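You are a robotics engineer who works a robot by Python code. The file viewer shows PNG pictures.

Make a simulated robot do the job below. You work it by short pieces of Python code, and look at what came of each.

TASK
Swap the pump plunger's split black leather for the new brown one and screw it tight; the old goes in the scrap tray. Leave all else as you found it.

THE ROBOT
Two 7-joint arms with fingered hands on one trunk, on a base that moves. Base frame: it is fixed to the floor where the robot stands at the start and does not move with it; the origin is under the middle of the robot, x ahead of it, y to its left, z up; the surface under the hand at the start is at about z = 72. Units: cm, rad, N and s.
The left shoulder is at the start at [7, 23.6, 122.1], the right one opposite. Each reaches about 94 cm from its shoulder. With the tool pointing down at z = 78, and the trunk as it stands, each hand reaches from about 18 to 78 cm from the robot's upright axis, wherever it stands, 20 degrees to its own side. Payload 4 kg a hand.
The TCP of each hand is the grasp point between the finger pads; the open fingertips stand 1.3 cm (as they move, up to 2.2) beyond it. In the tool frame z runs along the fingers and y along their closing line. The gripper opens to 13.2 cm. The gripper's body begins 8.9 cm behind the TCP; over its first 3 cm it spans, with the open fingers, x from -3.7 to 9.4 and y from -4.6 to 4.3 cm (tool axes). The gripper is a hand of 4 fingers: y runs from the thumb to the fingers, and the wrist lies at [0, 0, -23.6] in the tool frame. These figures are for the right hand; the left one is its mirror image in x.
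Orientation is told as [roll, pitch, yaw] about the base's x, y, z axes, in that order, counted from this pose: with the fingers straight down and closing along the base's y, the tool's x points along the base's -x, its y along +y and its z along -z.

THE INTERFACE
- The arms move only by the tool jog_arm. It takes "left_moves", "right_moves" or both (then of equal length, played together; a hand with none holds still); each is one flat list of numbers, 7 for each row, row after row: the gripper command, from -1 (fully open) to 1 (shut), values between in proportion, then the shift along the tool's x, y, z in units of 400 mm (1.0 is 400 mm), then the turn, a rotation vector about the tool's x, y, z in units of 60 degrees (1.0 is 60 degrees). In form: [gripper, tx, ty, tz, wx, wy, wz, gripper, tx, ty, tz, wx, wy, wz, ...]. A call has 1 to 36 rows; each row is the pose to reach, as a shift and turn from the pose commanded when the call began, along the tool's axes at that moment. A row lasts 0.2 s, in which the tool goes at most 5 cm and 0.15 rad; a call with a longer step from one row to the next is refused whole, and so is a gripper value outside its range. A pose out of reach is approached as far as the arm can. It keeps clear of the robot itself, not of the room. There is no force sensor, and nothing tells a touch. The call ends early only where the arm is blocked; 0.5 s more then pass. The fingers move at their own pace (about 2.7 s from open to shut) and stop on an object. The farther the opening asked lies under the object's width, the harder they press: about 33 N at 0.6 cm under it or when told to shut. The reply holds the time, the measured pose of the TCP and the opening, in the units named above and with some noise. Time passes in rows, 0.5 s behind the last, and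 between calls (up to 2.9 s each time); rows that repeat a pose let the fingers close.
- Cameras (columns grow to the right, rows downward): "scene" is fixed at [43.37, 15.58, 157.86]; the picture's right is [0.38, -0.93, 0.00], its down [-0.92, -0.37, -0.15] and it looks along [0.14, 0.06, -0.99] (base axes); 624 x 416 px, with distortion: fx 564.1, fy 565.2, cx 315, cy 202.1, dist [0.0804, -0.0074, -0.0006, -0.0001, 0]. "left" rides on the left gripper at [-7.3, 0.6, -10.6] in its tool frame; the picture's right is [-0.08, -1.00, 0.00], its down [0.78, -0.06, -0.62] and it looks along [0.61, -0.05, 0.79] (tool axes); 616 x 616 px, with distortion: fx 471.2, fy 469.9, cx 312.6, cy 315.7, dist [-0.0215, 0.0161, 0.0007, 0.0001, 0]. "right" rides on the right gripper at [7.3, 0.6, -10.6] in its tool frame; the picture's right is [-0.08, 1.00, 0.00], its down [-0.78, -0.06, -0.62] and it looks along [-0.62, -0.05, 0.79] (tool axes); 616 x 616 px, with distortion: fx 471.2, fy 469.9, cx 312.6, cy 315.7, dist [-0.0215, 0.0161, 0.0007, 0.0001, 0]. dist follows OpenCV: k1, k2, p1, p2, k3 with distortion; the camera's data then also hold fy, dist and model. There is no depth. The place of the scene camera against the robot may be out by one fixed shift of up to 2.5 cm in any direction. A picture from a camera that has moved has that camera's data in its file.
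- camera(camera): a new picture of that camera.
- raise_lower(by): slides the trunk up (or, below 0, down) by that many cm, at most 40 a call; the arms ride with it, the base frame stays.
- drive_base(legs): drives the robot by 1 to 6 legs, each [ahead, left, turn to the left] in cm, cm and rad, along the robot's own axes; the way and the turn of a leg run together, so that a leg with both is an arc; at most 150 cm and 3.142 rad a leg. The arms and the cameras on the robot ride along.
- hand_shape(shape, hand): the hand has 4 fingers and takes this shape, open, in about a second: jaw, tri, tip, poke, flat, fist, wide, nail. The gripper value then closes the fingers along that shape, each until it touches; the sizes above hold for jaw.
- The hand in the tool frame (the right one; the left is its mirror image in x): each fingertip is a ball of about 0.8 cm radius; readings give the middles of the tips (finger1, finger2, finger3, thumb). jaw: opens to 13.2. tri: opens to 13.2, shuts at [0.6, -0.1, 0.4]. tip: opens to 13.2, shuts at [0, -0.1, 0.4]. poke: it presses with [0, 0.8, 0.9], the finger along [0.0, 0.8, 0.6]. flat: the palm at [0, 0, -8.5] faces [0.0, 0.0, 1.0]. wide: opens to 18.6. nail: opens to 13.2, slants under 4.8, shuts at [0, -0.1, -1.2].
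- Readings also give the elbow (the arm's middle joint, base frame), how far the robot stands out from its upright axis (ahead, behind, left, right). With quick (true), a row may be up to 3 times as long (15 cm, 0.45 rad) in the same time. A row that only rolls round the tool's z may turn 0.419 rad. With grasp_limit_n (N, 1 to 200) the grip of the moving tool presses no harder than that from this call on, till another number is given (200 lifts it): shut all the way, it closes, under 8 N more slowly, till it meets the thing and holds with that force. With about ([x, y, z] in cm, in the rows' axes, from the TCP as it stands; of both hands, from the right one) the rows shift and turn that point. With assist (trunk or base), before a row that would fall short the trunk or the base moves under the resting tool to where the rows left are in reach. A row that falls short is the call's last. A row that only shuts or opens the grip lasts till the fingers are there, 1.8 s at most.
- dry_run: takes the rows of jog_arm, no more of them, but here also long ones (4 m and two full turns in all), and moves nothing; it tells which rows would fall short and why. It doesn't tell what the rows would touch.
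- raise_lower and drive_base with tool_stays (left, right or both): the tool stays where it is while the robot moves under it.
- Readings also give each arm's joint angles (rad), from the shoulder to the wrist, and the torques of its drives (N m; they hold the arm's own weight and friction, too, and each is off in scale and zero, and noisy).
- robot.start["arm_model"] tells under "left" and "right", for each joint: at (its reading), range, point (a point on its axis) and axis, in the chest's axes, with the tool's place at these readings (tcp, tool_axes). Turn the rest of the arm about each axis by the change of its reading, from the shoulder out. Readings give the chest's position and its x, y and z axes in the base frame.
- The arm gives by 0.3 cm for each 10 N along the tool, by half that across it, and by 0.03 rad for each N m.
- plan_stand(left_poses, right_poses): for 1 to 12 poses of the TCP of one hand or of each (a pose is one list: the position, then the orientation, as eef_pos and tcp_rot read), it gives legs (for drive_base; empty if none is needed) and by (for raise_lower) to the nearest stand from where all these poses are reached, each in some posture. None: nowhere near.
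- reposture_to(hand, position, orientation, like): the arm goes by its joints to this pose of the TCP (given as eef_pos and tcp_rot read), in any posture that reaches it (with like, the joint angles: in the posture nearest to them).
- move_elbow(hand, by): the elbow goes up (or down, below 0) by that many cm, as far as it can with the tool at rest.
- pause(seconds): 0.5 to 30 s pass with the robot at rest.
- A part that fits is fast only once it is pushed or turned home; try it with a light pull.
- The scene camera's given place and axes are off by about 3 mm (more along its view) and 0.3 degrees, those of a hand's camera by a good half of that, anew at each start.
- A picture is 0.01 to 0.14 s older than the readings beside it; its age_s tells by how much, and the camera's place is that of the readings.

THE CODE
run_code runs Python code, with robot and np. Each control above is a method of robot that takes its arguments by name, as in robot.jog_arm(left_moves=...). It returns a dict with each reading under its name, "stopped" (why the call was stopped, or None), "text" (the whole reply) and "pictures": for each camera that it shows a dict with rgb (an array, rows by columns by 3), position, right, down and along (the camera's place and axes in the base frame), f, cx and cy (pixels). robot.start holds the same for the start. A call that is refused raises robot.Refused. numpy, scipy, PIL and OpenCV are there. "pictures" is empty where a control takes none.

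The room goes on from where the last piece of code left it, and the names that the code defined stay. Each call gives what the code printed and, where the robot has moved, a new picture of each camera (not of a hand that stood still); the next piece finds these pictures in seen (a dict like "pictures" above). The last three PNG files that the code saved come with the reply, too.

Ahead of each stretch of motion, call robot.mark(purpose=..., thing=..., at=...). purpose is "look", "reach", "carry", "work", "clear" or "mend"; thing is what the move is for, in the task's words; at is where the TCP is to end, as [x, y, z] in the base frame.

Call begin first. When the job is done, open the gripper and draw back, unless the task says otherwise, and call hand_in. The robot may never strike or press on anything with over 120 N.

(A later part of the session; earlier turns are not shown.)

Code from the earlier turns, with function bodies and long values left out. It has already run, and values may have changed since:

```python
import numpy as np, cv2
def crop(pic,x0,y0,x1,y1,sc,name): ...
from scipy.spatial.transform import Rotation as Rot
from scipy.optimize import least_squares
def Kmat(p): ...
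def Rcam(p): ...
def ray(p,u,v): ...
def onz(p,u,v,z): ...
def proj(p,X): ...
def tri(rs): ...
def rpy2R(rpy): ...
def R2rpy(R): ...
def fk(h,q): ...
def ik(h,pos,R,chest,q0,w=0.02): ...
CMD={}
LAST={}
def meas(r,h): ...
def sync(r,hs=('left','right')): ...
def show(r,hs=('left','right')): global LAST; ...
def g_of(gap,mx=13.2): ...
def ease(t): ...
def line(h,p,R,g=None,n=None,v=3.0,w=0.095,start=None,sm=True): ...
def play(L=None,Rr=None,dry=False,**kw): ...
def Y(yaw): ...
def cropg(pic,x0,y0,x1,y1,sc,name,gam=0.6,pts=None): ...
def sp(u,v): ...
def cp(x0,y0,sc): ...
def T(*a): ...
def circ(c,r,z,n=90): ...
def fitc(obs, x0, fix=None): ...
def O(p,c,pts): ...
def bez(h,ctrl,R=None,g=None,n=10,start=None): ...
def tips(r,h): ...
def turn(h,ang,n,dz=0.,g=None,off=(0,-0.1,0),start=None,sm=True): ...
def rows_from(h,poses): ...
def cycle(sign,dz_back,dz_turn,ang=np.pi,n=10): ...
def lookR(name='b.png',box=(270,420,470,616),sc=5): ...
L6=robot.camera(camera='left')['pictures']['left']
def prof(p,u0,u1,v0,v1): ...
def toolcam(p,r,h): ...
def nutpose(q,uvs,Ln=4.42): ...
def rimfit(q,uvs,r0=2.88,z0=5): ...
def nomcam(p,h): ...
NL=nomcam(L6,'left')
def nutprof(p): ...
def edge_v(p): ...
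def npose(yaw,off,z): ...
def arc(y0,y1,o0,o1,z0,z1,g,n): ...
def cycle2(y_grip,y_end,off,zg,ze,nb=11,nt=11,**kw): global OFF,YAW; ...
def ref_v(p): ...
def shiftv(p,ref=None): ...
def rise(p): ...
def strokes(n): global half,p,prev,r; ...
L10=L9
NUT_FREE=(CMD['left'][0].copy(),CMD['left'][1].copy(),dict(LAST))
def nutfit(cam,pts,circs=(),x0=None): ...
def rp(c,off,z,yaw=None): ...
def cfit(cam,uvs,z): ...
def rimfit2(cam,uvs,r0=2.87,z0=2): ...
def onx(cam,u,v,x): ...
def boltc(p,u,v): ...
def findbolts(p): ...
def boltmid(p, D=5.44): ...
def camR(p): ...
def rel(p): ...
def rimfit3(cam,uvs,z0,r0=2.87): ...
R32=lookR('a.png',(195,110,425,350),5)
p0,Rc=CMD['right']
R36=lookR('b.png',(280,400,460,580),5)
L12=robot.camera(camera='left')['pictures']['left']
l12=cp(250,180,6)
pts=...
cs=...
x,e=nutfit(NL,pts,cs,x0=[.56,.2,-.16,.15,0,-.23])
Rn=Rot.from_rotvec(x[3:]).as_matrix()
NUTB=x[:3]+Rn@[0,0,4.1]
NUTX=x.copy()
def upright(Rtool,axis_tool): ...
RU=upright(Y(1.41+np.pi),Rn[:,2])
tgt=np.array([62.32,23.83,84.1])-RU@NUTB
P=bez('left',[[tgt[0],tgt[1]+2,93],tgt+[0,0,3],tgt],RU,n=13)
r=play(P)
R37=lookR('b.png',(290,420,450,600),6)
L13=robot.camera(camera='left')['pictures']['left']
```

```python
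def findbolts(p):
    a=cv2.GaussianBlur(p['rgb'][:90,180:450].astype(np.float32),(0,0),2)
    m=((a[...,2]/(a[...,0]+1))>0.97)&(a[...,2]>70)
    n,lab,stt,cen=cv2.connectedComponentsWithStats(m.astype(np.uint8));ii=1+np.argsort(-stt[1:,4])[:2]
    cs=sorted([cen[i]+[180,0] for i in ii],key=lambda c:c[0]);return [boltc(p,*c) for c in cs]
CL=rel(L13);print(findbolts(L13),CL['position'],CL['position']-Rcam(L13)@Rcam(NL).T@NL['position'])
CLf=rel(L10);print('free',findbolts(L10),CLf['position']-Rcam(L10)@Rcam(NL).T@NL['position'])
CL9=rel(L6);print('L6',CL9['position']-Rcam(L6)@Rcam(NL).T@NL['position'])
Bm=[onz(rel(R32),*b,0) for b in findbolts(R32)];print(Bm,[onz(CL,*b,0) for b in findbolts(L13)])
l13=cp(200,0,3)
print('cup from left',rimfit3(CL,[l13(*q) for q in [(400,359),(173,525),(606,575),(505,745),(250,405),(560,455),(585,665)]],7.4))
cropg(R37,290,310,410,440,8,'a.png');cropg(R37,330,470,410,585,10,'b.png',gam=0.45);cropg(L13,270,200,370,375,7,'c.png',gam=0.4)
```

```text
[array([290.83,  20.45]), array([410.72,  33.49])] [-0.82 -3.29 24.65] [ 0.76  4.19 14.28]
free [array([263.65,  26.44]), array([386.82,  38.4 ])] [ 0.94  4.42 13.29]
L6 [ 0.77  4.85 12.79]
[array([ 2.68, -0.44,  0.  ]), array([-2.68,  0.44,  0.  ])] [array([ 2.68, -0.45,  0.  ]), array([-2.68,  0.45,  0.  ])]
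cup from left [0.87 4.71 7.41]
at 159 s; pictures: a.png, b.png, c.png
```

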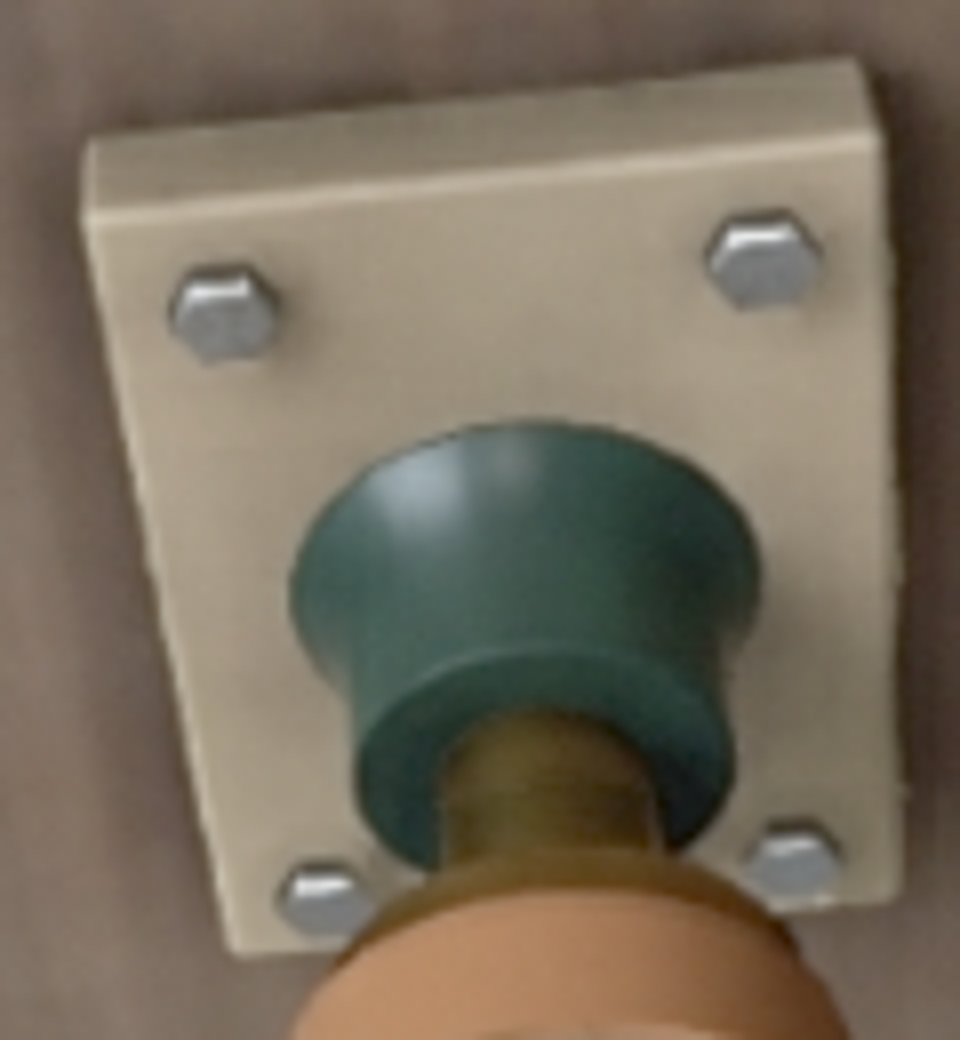

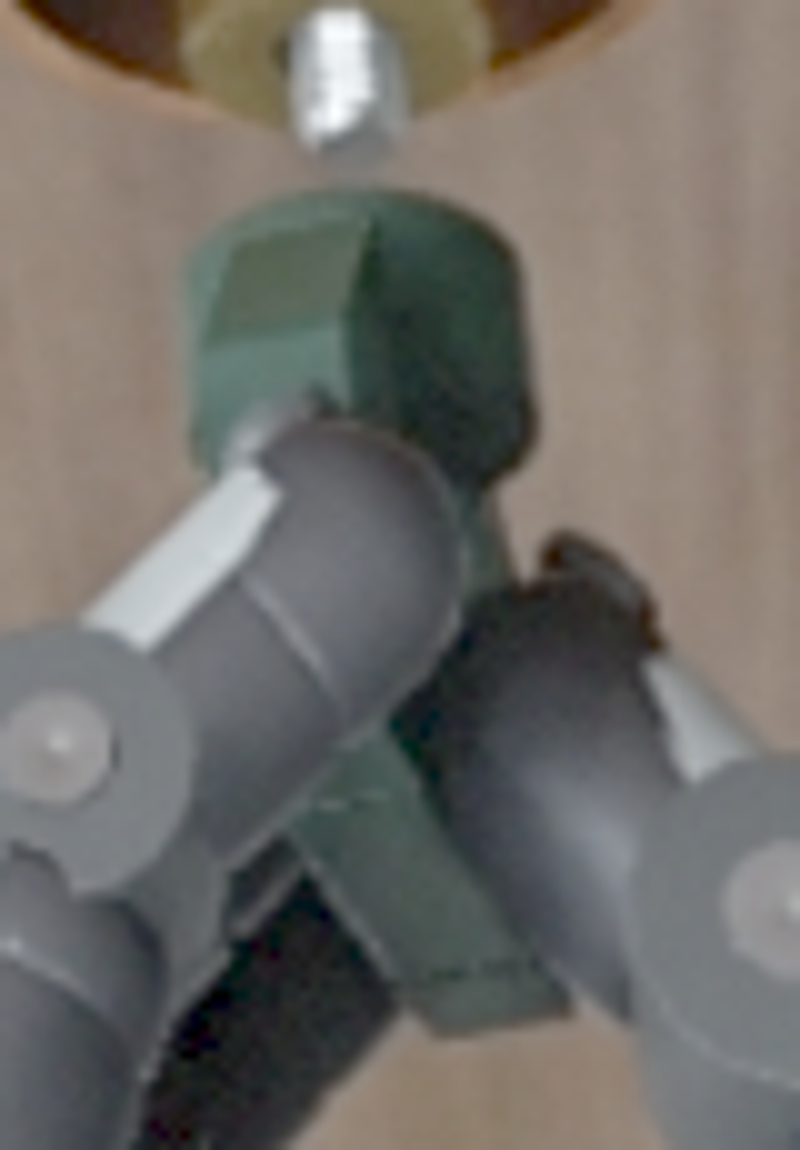

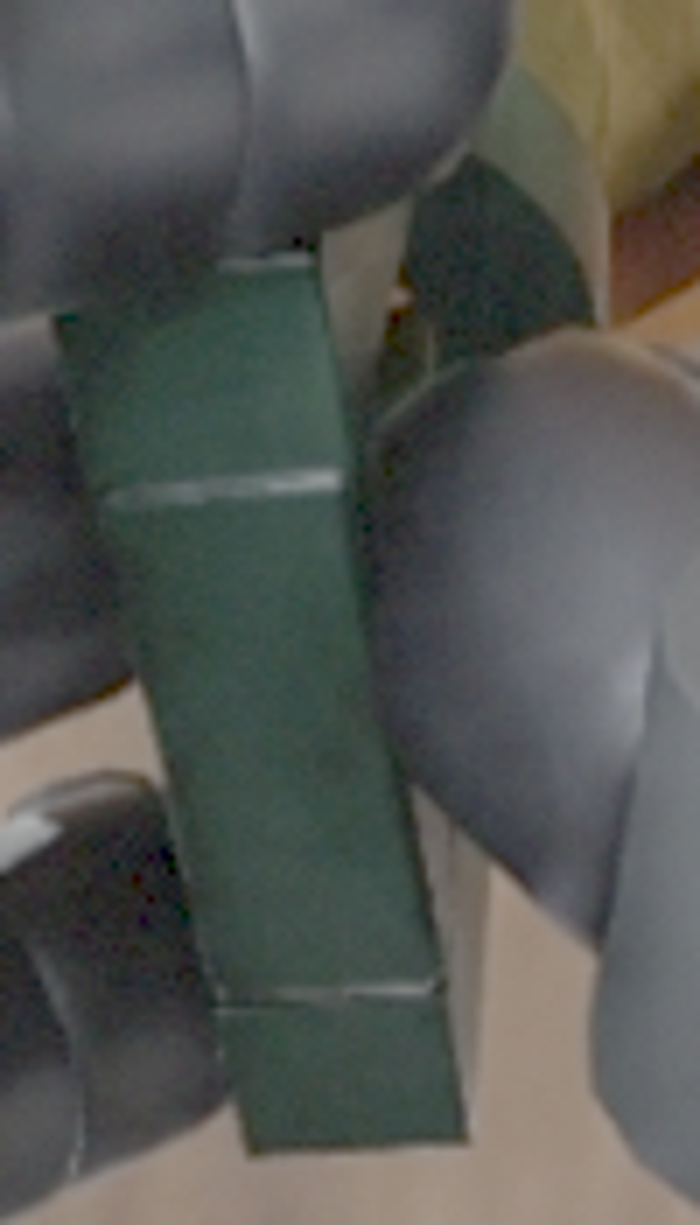

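```python
ra=cp(290,310,8);rb=cp(330,470,10);lc=cp(270,200,7);r36=cp(280,400,5)
STUD=np.array([0.75,4.73,9.4])
B=[np.array([2.68,-0.44,0]),np.array([-2.68,0.44,0])];B+=[np.r_[2*STUD[:2],0]-B[1],np.r_[2*STUD[:2],0]-B[0]]
obs=[(B[0],ra(224,316)),(B[1],ra(765,266)),(B[2],ra(325,901)),(B[3],ra(795,865)),(STUD,rb(356,153))]
def f(x):
    q=dict(R37);q['position']=x;return np.concatenate([(proj(q,P)[0]-uv)*(4 if i==4 else 1) for i,(P,uv) in enumerate(obs)])
rr=least_squares(f,R37['position']-[61.5,19,73.6]);CR=dict(R37);CR['position']=rr.x;print(rr.x,rr.fun,R37['position']-rr.x)
ptsL=[((2.21,.5,0),lc(247,1157)),((2.21,-.5,0),lc(468,1142)),((1.26,.5,0),lc(215,1003)),((1.26,-.5,0),lc(443,988)),((-1.26,.5,0),lc(102,500)),((-1.26,-.5,0),lc(346,478)),((-2.21,-.5,0),lc(316,259))]
csL=[((1.22,3.0),lc(*q)) for q in [(472,153),(535,205),(575,265),(593,322)]]+[((1.22,4.07),lc(*q)) for q in [(517,64),(560,102),(590,155)]]
ptsR=[((2.21,.5,0),rb(437,1036)),((2.21,-.5,0),rb(574,1016)),((1.26,.5,0),rb(392,985)),((1.26,-.5,0),rb(535,963)),((-1.26,.5,0),rb(292,817))]
csR=[((1.22,4.07),rb(*q)) for q in [(360,187),(260,203),(205,235),(450,203),(505,236)]]+[((1.22,3.0),rb(*q)) for q in [(540,420),(520,470),(190,440)]]
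def jointfit(sets,R0n,t0):
    def f(x):
        R=Rot.from_rotvec(x[3:6]).as_matrix()@R0n;res=[]
        for cam,pts,cs,w in sets:
            for P,uv in pts: res+=list(w*(proj(cam,x[:3]+R@np.array(P))[0]-uv))
            for (rad,z),uv in cs:
                C=proj(cam,x[:3]+(R@circ((0,0),rad,z,2000).T).T);res.append(w*np.linalg.norm(C-uv,axis=1).min())
        return res
    r=least_squares(f,np.r_[t0,0,0,0],diff_step=1e-3,x_scale=[1,1,1,.2,.2,.2]);R=Rot.from_rotvec(r.x[3:]).as_matrix()@R0n
    return r.x[:3],R,np.round(r.fun,1)
Rt=Rcam(L13)@Rcam(NL).T;tcp=CL['position']-Rt@NL['position']
for sets in ([(CL,ptsL,csL,1)],[(CL,ptsL,csL,1),(CR,ptsR,csR,2)]):
    def ff(x):
        R=Rot.from_rotvec(x[3:6]).as_matrix()@Rt@Rn;res=[]
        for cam,pts,cs,w in sets:
            for P,uv in pts: res+=list(w*(proj(cam,x[:3]+R@np.array(P))[0]-uv))
            for (rad,z),uv in cs:
                C=proj(cam,x[:3]+(R@circ((0,0),rad,z,2000).T).T);res.append(w*np.linalg.norm(C-uv,axis=1).min())
        return res
    rr=least_squares(ff,np.r_[tcp+Rt@NUTX[:3],0,0,0]);Rw=Rot.from_rotvec(rr.x[3:]).as_matrix()@Rt@Rn
    print('top',rr.x[:3],'axis',Rw[:,2].round(3).tolist(),'bottom',rr.x[:3]+Rw@[0,0,4.07],np.round(rr.fun,1))
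NTOP=rr.x[:3].copy();NBOT=NTOP+Rw@[0,0,4.07]
```

```text
[ -4.55 -24.98  27.87] [-0.52 -0.32 -0.08 -0.8   0.74  1.9   0.85  1.38 -0.17 -0.38] [61.44 18.82 73.78]
top [ 0.9   4.7  14.52] axis [0.002, -0.004, -1.0] bottom [ 0.91  4.68 10.45] [-0.1 -0.2  0.6  0.4 -0.9 -0.9  0.2 -0.6 -1.5  0.5  1.4  0.5 -0.  -0.2  0.3  0.3  0.7  0.8  0.4  0.7  0.3]
top [ 0.88  4.76 14.46] axis [0.003, -0.005, -1.0] bottom [ 0.9   4.74 10.39] [ 0.9 -0.4  1.4  0.2  0.1 -0.9  1.  -0.6 -0.2  0.9  2.4  1.   1.2  0.5  0.4  0.4  1.   1.4  0.5  0.6  0.1 -1.9  1.6  0.4  0.7 -1.3 -0.1  0.3 -0.8 -5.3 -0.3
  0.3  0.2  0.5  0.2  0.4  0.7  0.1  2.2]
at 159 s; pictures: none, as the robot has not moved
```

```python
p0,Rc=CMD['left'];a=p0+[-0.13,0.01,0]
P=bez('left',[a+[0,0,-0.2],a+[0,0,-0.6],a+[0,0,-1.36]],n=7)
r=play(P);print(r['left_fingertips'])
R38=lookR('b.png',(290,420,450,600),6)
L14=robot.camera(camera='left')['pictures']['left'];cropg(L14,200,0,440,380,3,'a.png',gam=0.5)
def tcprel(p): return rel(p)['position']-Rcam(p)@Rcam(NL).T@NL['position']
print(tcprel(L13),tcprel(L14))
```

```text
t 160.3 stopped None base [18.42, 12.67, 0.001] chest [18.59, 13.05, 122.35]
left [62.13, 23.38, 86.64] [0.091, 0.034, -1.732] gap 0.35 q [1.754, 0.461, -1.937, 2.098, -1.265, -0.094, 3.012] tau [17.18, -0.7, 5.47, -0.14, -0.32, 0.18, -0.12]
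[[-2.28, 0.18, 0.42], [-0.04, 1.14, 0.47], [2.26, 0.69, 0.54], [-0.07, -1.05, 0.14]]
[ 0.76  4.19 14.28] [ 0.65  4.3  12.97]
at 160 s; pictures: scene, left, b.png, a.png
```

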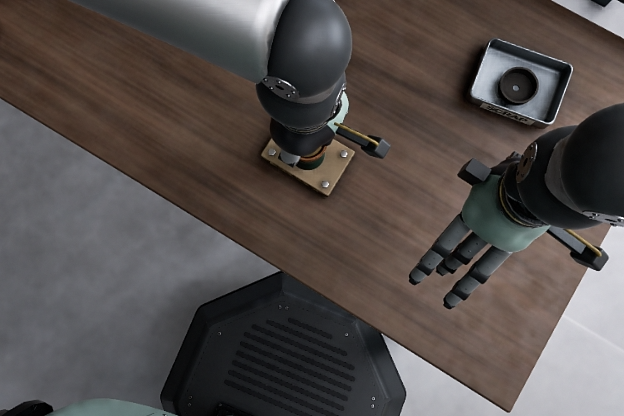

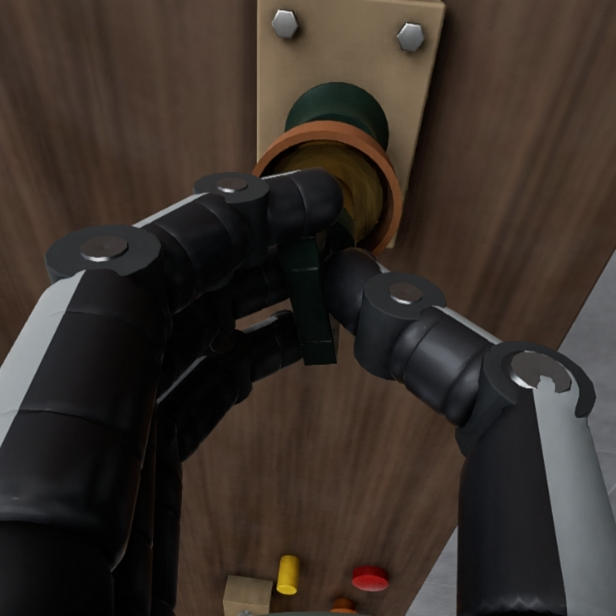

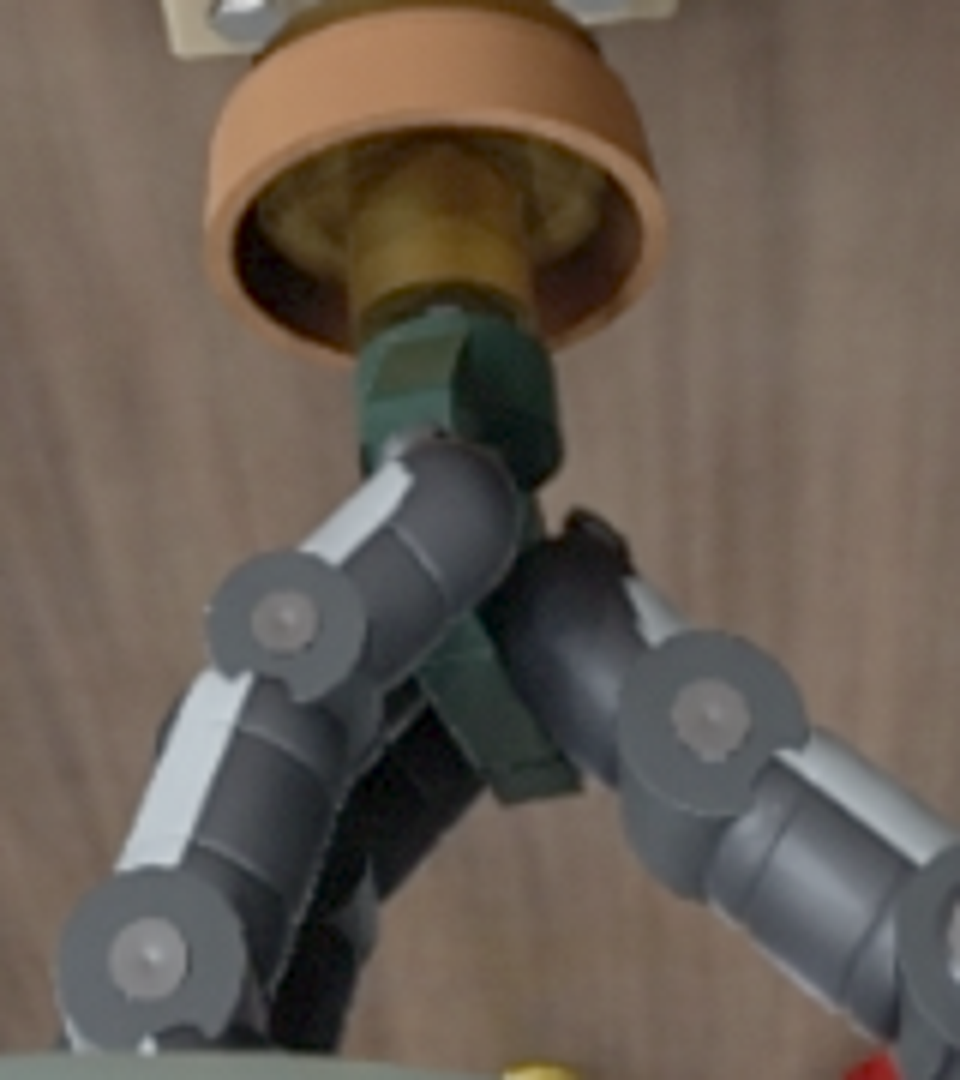

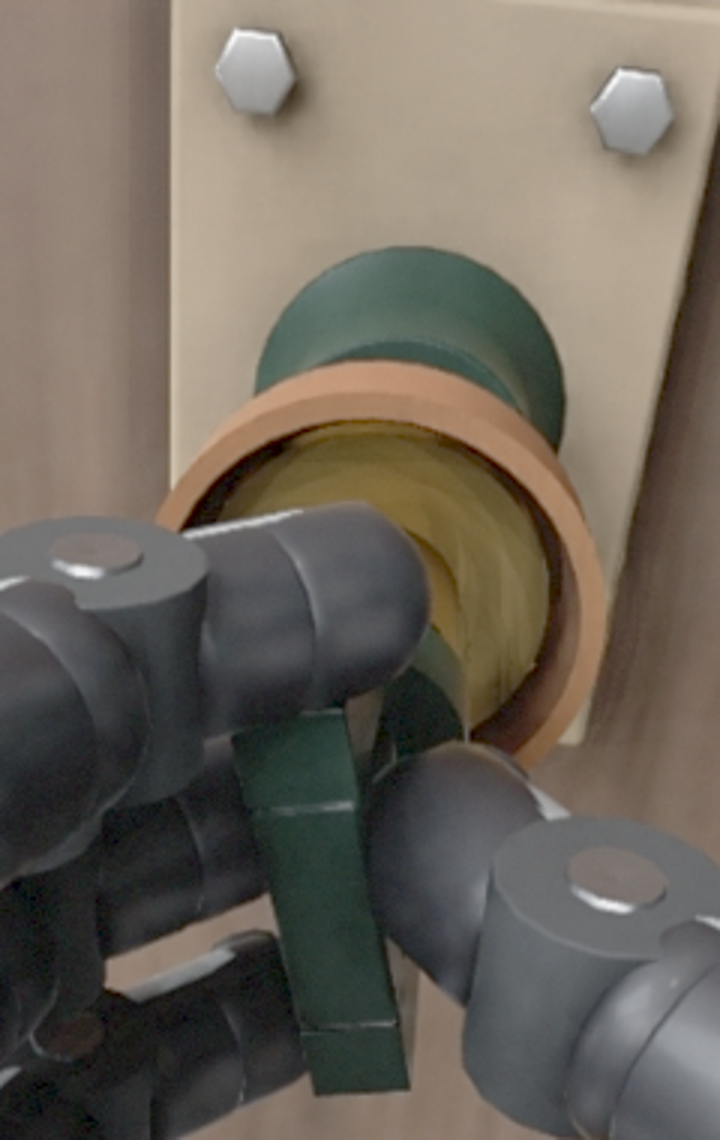

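```python
NB_T=Rt.T@((NBOT+NTOP)/2-tcp);print(NB_T,NUTB)
p0,Rc=CMD['left'];print('axis in CMD',p0+Rc@NB_T)
robot.mark(purpose='work',thing='nut of the pump plunger (screw tight)',at=[62.3,23.8,86.2])
r=play(turn('left',-2.4,20,dz=-0.08,off=NB_T));print(r['left_fingertips'])
R39=lookR('b.png',(290,420,450,600),6)
L15=robot.camera(camera='left')['pictures']['left'];cropg(L15,200,0,440,380,3,'a.png',gam=0.5)
```

```text
[ 0.51 -0.13  1.87] [ 0.37 -0.29  3.88]
axis in CMD [62.18 23.9  84.76]
t 165.0 stopped None base [18.41, 12.67, 0.001] chest [18.7, 13.05, 122.76]
left [62.01, 24.47, 86.55] [0.091, 0.043, 2.149] gap 0.34 q [1.868, 0.522, -2.11, 2.04, -1.033, 0.119, 0.471] tau [17.3, -1.17, 4.93, 0.28, -1.17, 0.79, -0.13]
[[-2.35, 0.15, 0.28], [-0.04, 1.14, 0.47], [2.29, 0.61, 0.46], [0.03, -1.03, 0.27]]
at 165 s; pictures: scene, left, b.png, a.png
```

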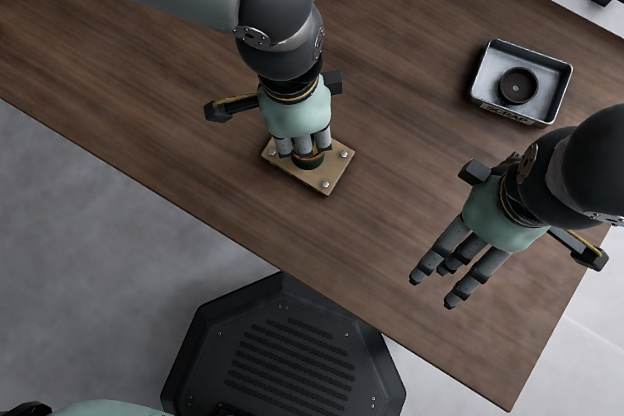

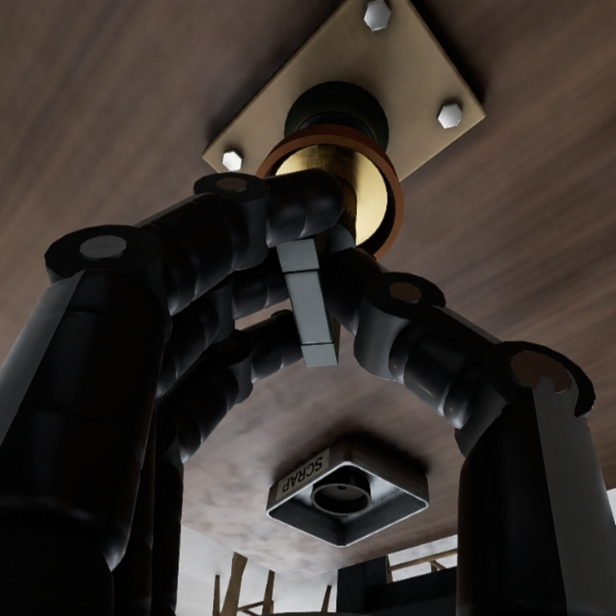

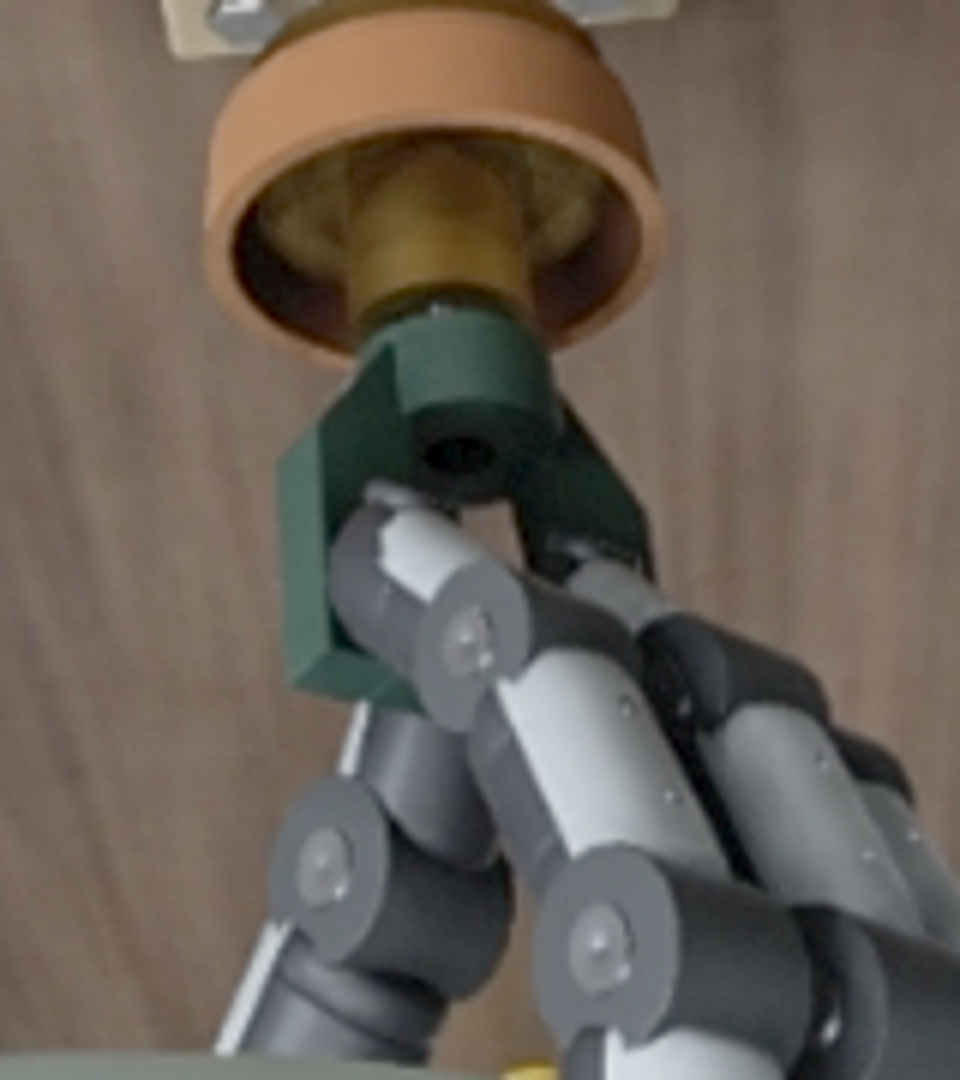

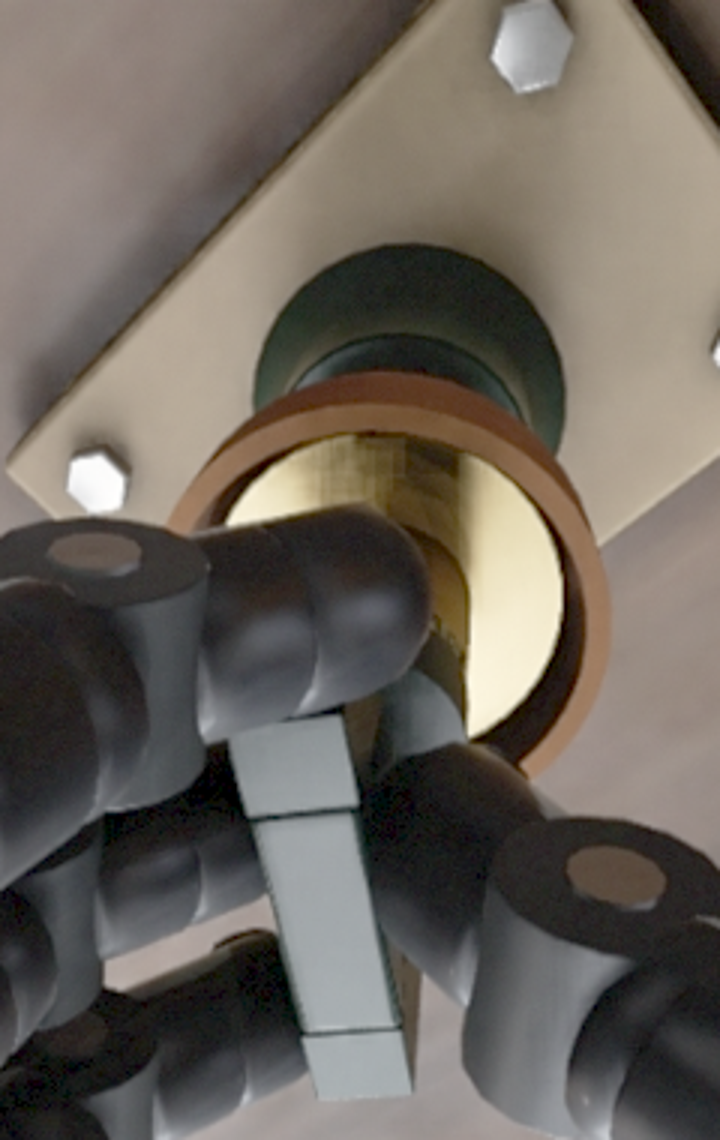

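```python
print(CMD['left'][0])
P=turn('left',-3.1,24,dz=-0.08,off=NB_T)
P=[(p+np.array([0.05,-0.03,0])*(i+1)/24,R,g) for i,(p,R,g) in enumerate(P)]
play(P,dry=True)
r=play(P);print(r['left_fingertips'],CMD['left'][0])
R40=lookR('b.png',(290,420,450,600),6)
L16=robot.camera(camera='left')['pictures']['left'];cropg(L16,200,0,440,380,3,'a.png',gam=0.5)
for q in (R36,R38,R39,R40): print(q['rgb'][462:480,362:368,1].mean(1).round())
```

```text
[61.89 24.4  86.53]
every row is in reach
left fingertips at the last pose, as now bent (base frame): [[64.1, 21.7, 86.1], [63.5, 24.1, 86.0], [61.8, 25.7, 86.1], [61.8, 22.9, 86.0]]
t 170.0 stopped None base [18.42, 12.67, 0.001] chest [18.63, 12.95, 122.56]
left [62.65, 23.36, 86.61] [0.082, 0.034, -0.944] gap 0.33 q [2.012, 0.258, -2.272, 2.051, -0.958, 0.096, -2.412] tau [18.91, -0.5, 4.1, -1.57, -0.61, -0.08, -0.09]
[[-2.35, 0.15, 0.28], [-0.04, 1.14, 0.47], [2.29, 0.61, 0.46], [0.03, -1.03, 0.27]] [62.54 23.39 86.45]
[ 34.  34.  34.  34.  41.  61.  60.  55.  51.  77. 132. 150. 154. 160. 168. 174. 183. 180.]
[37. 38. 39. 38. 27. 13. 10. 10. 13. 30. 34. 37. 37. 34. 27. 26. 24. 24.]
[40. 40. 40. 40. 31. 13.  7.  8. 14. 37. 48. 48. 48. 47. 48. 48. 47. 48.]
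[38. 37. 37. 37. 26.  9.  5.  7. 15. 35. 44. 46. 45. 44. 44. 44. 44. 45.]
at 170 s; pictures: scene, left, b.png, a.png
```

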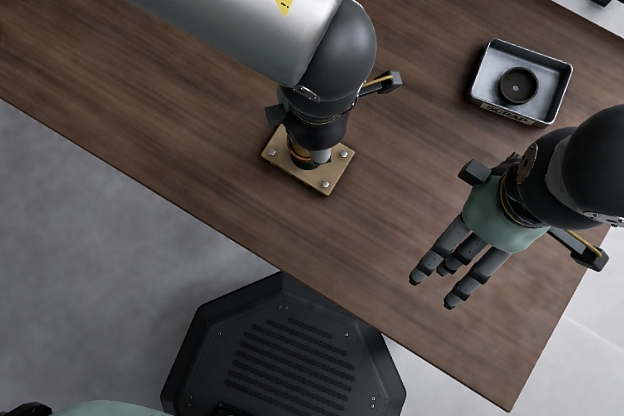

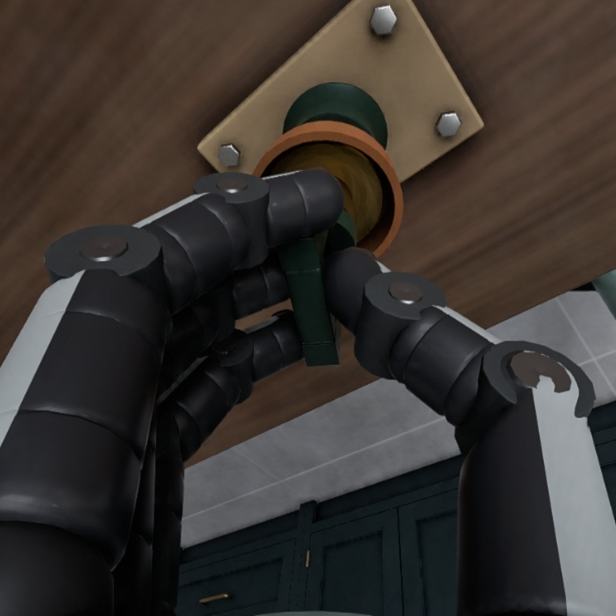

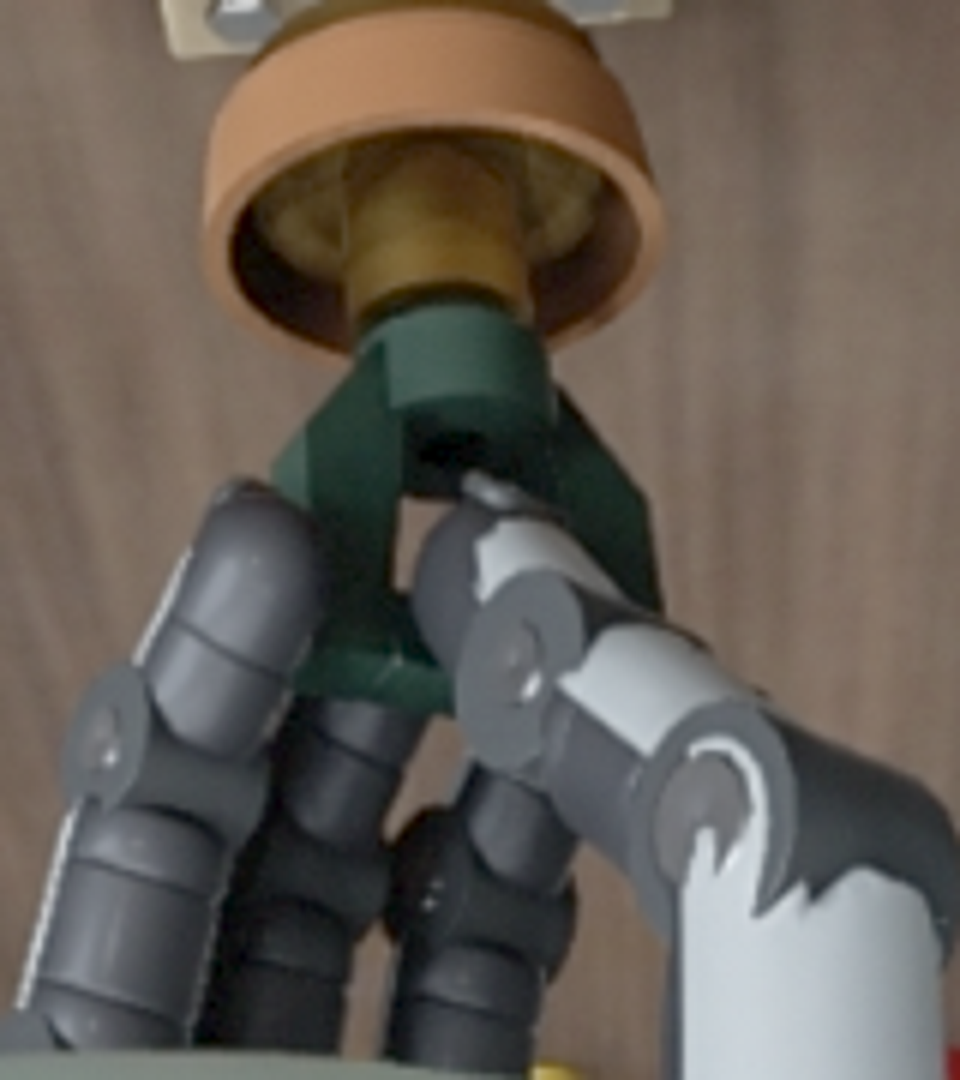

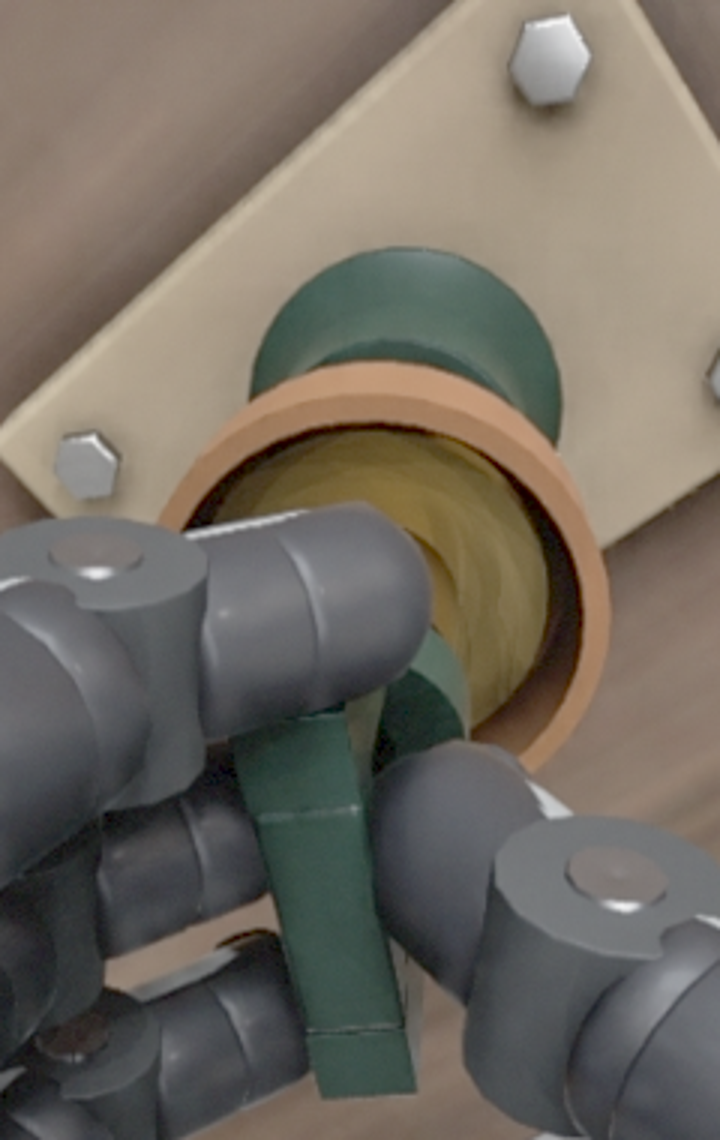

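```python
for q in (R39,R40): print(q['rgb'][481:492,364:372,1].mean(1).round(),q['rgb'][434:446,358:368,0].mean(1).round())
p0,Rc=CMD['left']
r=play(line('left',p0+[0,0,0.42],None,n=3))
R41=lookR('b.png',(290,420,450,600),6)
print(R41['rgb'][481:492,364:372,1].mean(1).round(),R41['rgb'][434:446,358:368,0].mean(1).round())
```

```text
[43. 44. 44. 44. 43. 30. 16. 13. 11.  9.  8.] [130. 130. 130. 129. 121. 116.  92.  40.  18.  16.  21.  26.]
[40. 41. 41. 41. 32. 20. 17. 16. 15. 13.  9.] [128. 128. 128. 126. 119. 114.  86.  37.  17.  16.  20.  24.]
t 170.9 stopped None base [18.42, 12.67, 0.001] chest [18.67, 12.94, 122.55]
left [62.66, 23.41, 86.64] [0.082, 0.037, -0.944] gap 0.26 q [2.016, 0.26, -2.269, 2.054, -0.96, 0.099, -2.409] tau [21.47, 0.57, 6.36, -1.48, -1.26, 0.23, -0.04]
[42. 43. 43. 42. 34. 21. 17. 16. 14. 12.  7.] [126. 126. 126. 125. 119. 114.  88.  37.  17.  16.  20.  24.]
at 171 s; pictures: scene, b.png
```

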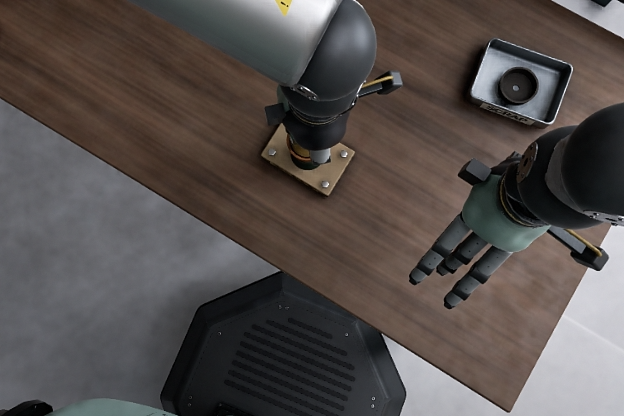

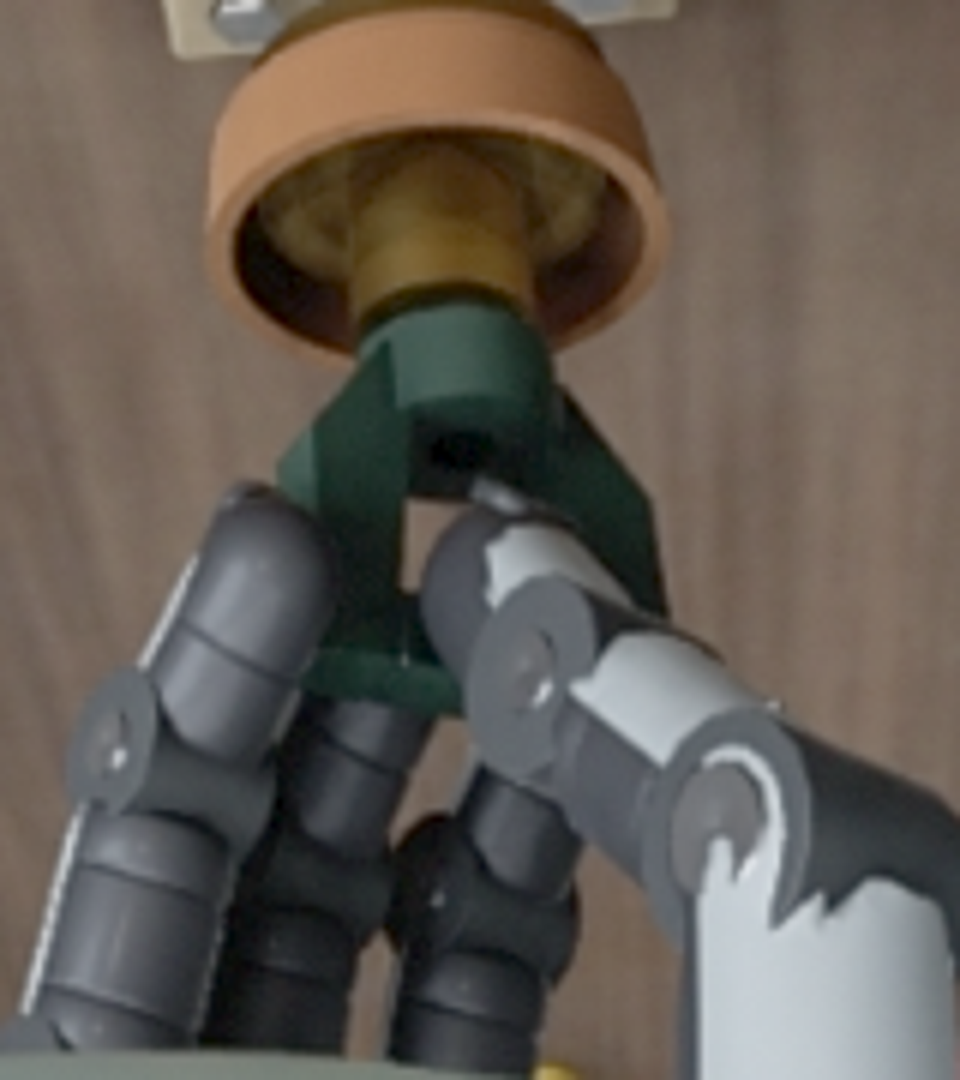

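```python
AXC=np.array([62.28,23.87]);YAW=1.41+np.pi-5.5
OFFT=(-0.25,-0.1,0)
p,R=CMD['left'];go=g_of(6.2)
tilt=Rot.from_matrix(Y(YAW).T@R).as_rotvec();o0=Y(YAW).T@(np.r_[AXC,p[2]]-p);print(tilt,o0)
yg=YAW+0.23+np.pi;zg=86.58
def first(nb):
    A=arc(YAW,yg,o0,OFFT,p[2]-0.15,zg,go,nb)
    A=[(pp,RR@Rot.from_rotvec(tilt*(1-(i+1)/nb)).as_matrix(),g) for i,(pp,RR,g) in enumerate(A)]
    P=[(p-[0,0,0.2],R,go)]*3+A
    P+=[(P[-1][0],P[-1][1],1.0)]*2
    return P
try: r=play(first(12),grasp_limit_n=200)
except robot.Refused as e:
    print(e);r=play(first(28),grasp_limit_n=200)
print(r['left_fingertips'])
La=robot.camera(camera='left')['pictures']['left'];cropg(La,180,60,460,380,3,'c.png',gam=0.5)
ft=r['left_fingertips']
if abs(ft[0][1]-ft[2][1])<0.5 and r['left_finger_gap']<1.1:
    r=play(arc(yg,yg-np.pi,OFFT,OFFT,zg,zg-0.15,1.0,10));YAW=yg-np.pi;print(r['left_fingertips'])
else: YAW=yg
R42=lookR('b.png',(290,420,450,600),6)
L17=robot.camera(camera='left')['pictures']['left'];cropg(L17,180,60,460,380,3,'a.png',gam=0.5)
```

```text
[-0.09  0.04  0.  ] [0.54 0.07 0.  ]
t 177.1 stopped None base [18.42, 12.67, 0.001] chest [18.62, 12.96, 122.54]
left [62.47, 23.56, 86.67] [0.007, 0.002, 2.424] gap 0.59 q [1.761, 0.478, -1.955, 2.018, -1.225, 0.028, 0.791] tau [19.03, -0.62, 6.86, 0.01, -0.76, 0.42, -0.07]
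[[-2.33, 1.01, 0.5], [-0.01, 1.13, 0.51], [2.29, 0.85, 0.44], [0.05, -1.15, 0.27]]
t 179.5 stopped None base [18.41, 12.67, 0.001] chest [18.55, 13.03, 122.38]
left [61.92, 24.14, 86.41] [-0.01, 0.0, -0.725] gap 0.49 q [1.974, 0.384, -2.239, 2.061, -0.951, 0.11, -2.281] tau [19.45, -0.88, 5.37, -3.29, -0.45, -0.91, -0.13]
[[-2.3, 0.82, 0.45], [-0.01, 1.13, 0.51], [2.29, 0.34, 0.29], [0.02, -1.13, 0.23]]
at 180 s; pictures: scene, left, c.png, b.png, a.png
```

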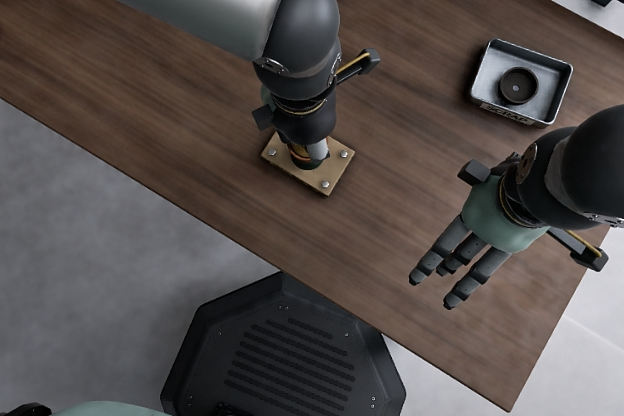

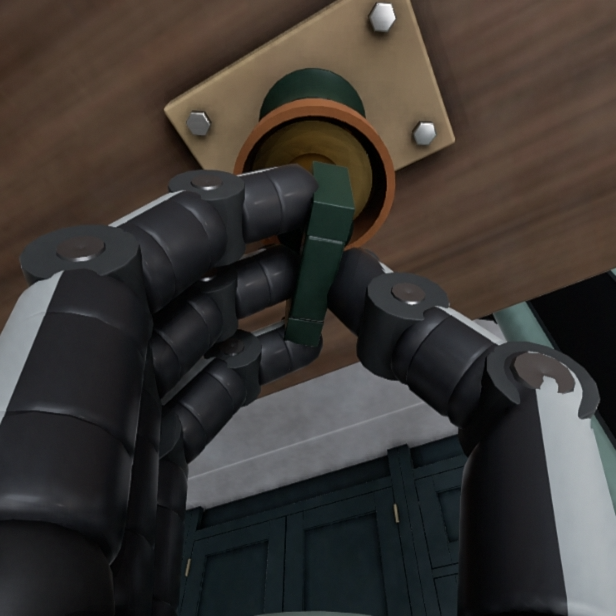

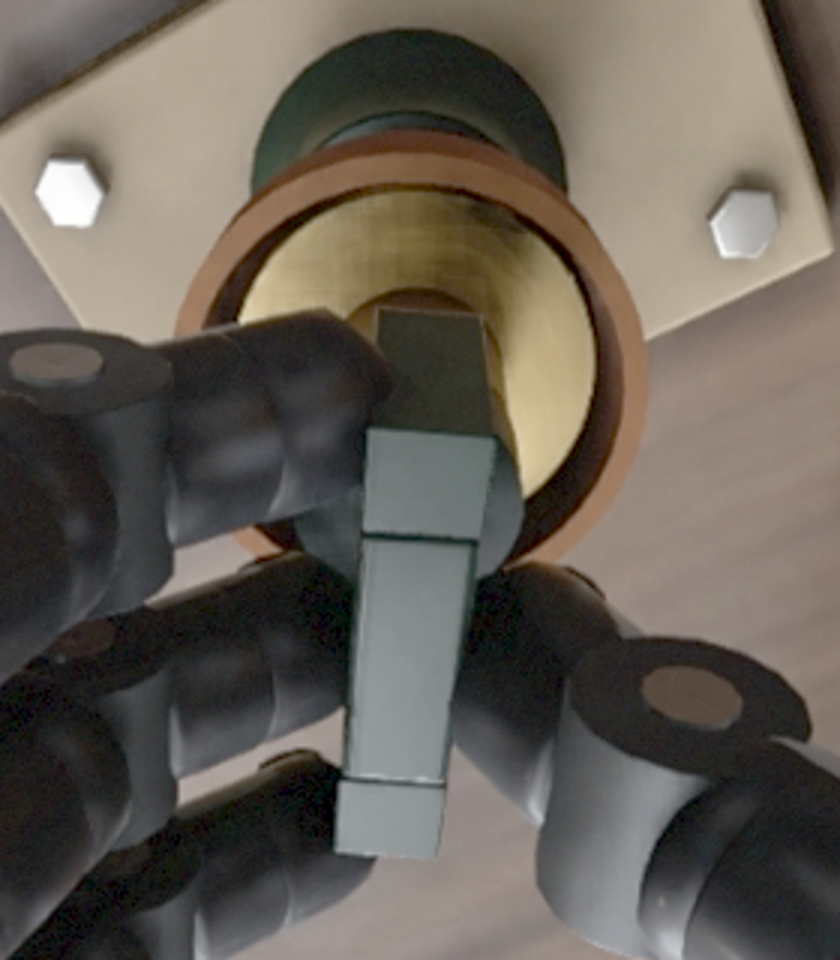

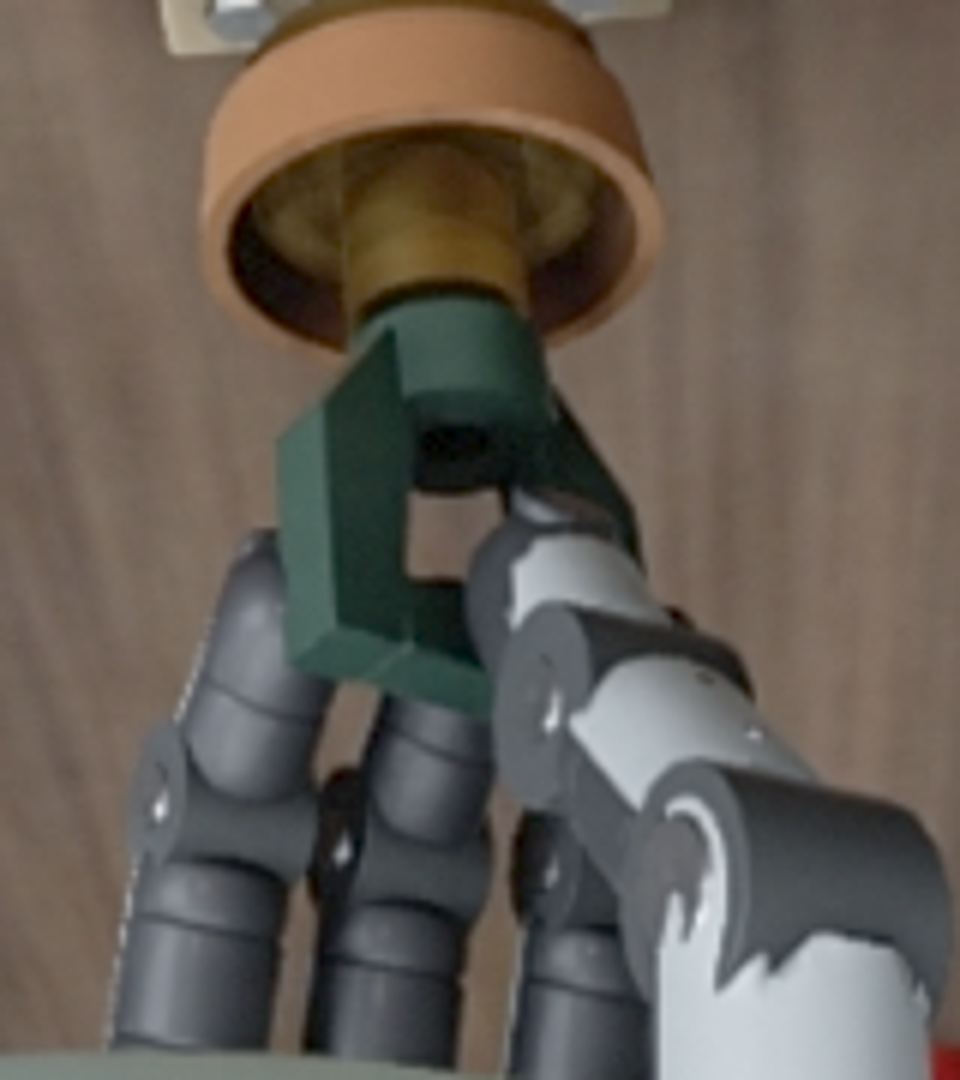

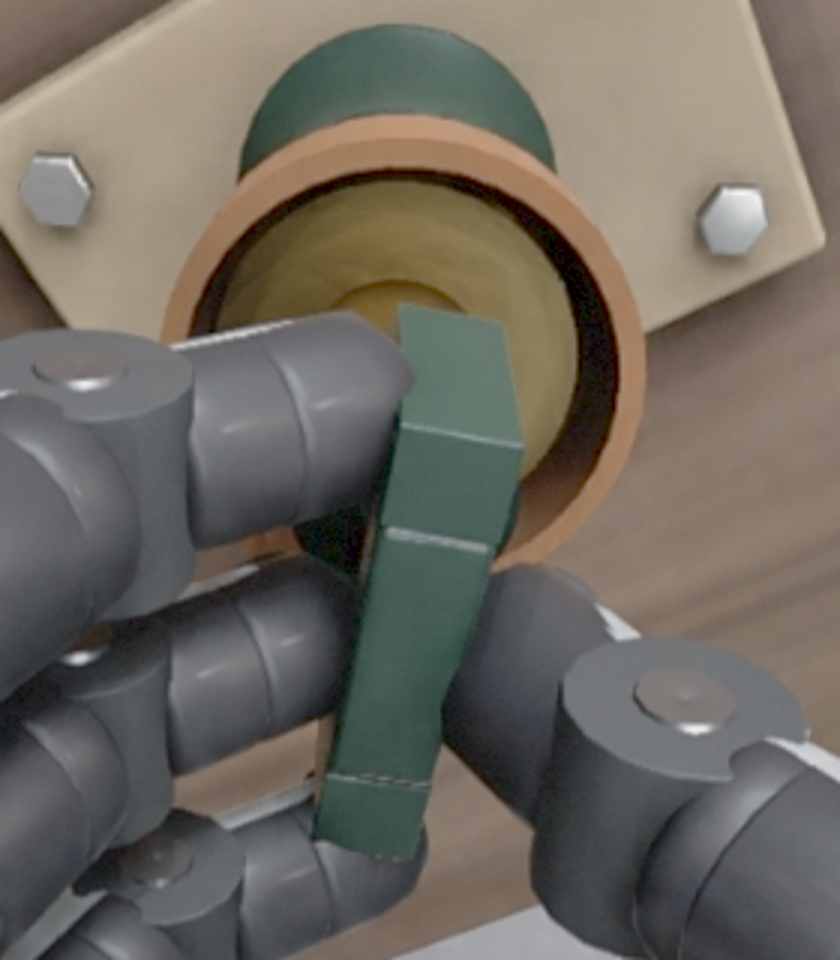

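```python
l17=cp(180,60,3)
xa,e=nutpose(NL,[l17(*q) for q in [(367,428),(496,437),(335,852),(438,857)]]);print(xa,e)
xb,e=nutpose(NL,[l17(*q) for q in [(400,423),(523,445),(314,839),(417,858)]]);print(xb,e)
for x_,m,yw in ((xa,(62.47,23.56),2.424),(xb,(61.92,24.14),-0.725)): print(np.array(m)+(Y(yw)@np.r_[x_[:2],0])[:2])
print(npose(yg,OFFT,0)[0],npose(yg-np.pi,OFFT,0)[0])
def hubedge(q):
    g=q['rgb'][476:492,364:370,1].astype(float).mean(1);d=-np.diff(g);i=int(np.argmax(d));lo=max(i-1,0);w=np.clip(d[lo:i+2],0,None)
    g2=q['rgb'][436:446,358:368,0].astype(float).mean(1);w2=np.clip(-np.diff(g2)[2:7],0,None)
    return 476.5+(w*np.arange(lo,lo+len(w))).sum()/w.sum()-(438.5+(w2*np.arange(5)).sum()/w2.sum())
print([round(float(hubedge(q)),2) for q in (R39,R40,R41,R42)])
```

```text
[-0.41 -0.01 -0.31  0.01] 0.28623389099777796
[-0.39 -0.03 -0.23  0.11] 0.8009513356628872
[62.17 23.84]
[62.19 23.86]
[62.4  23.63  0.  ] [62.16 24.11  0.  ]
[45.53, 44.94, 45.0, 44.33]
at 180 s; pictures: none, as the robot has not moved
```

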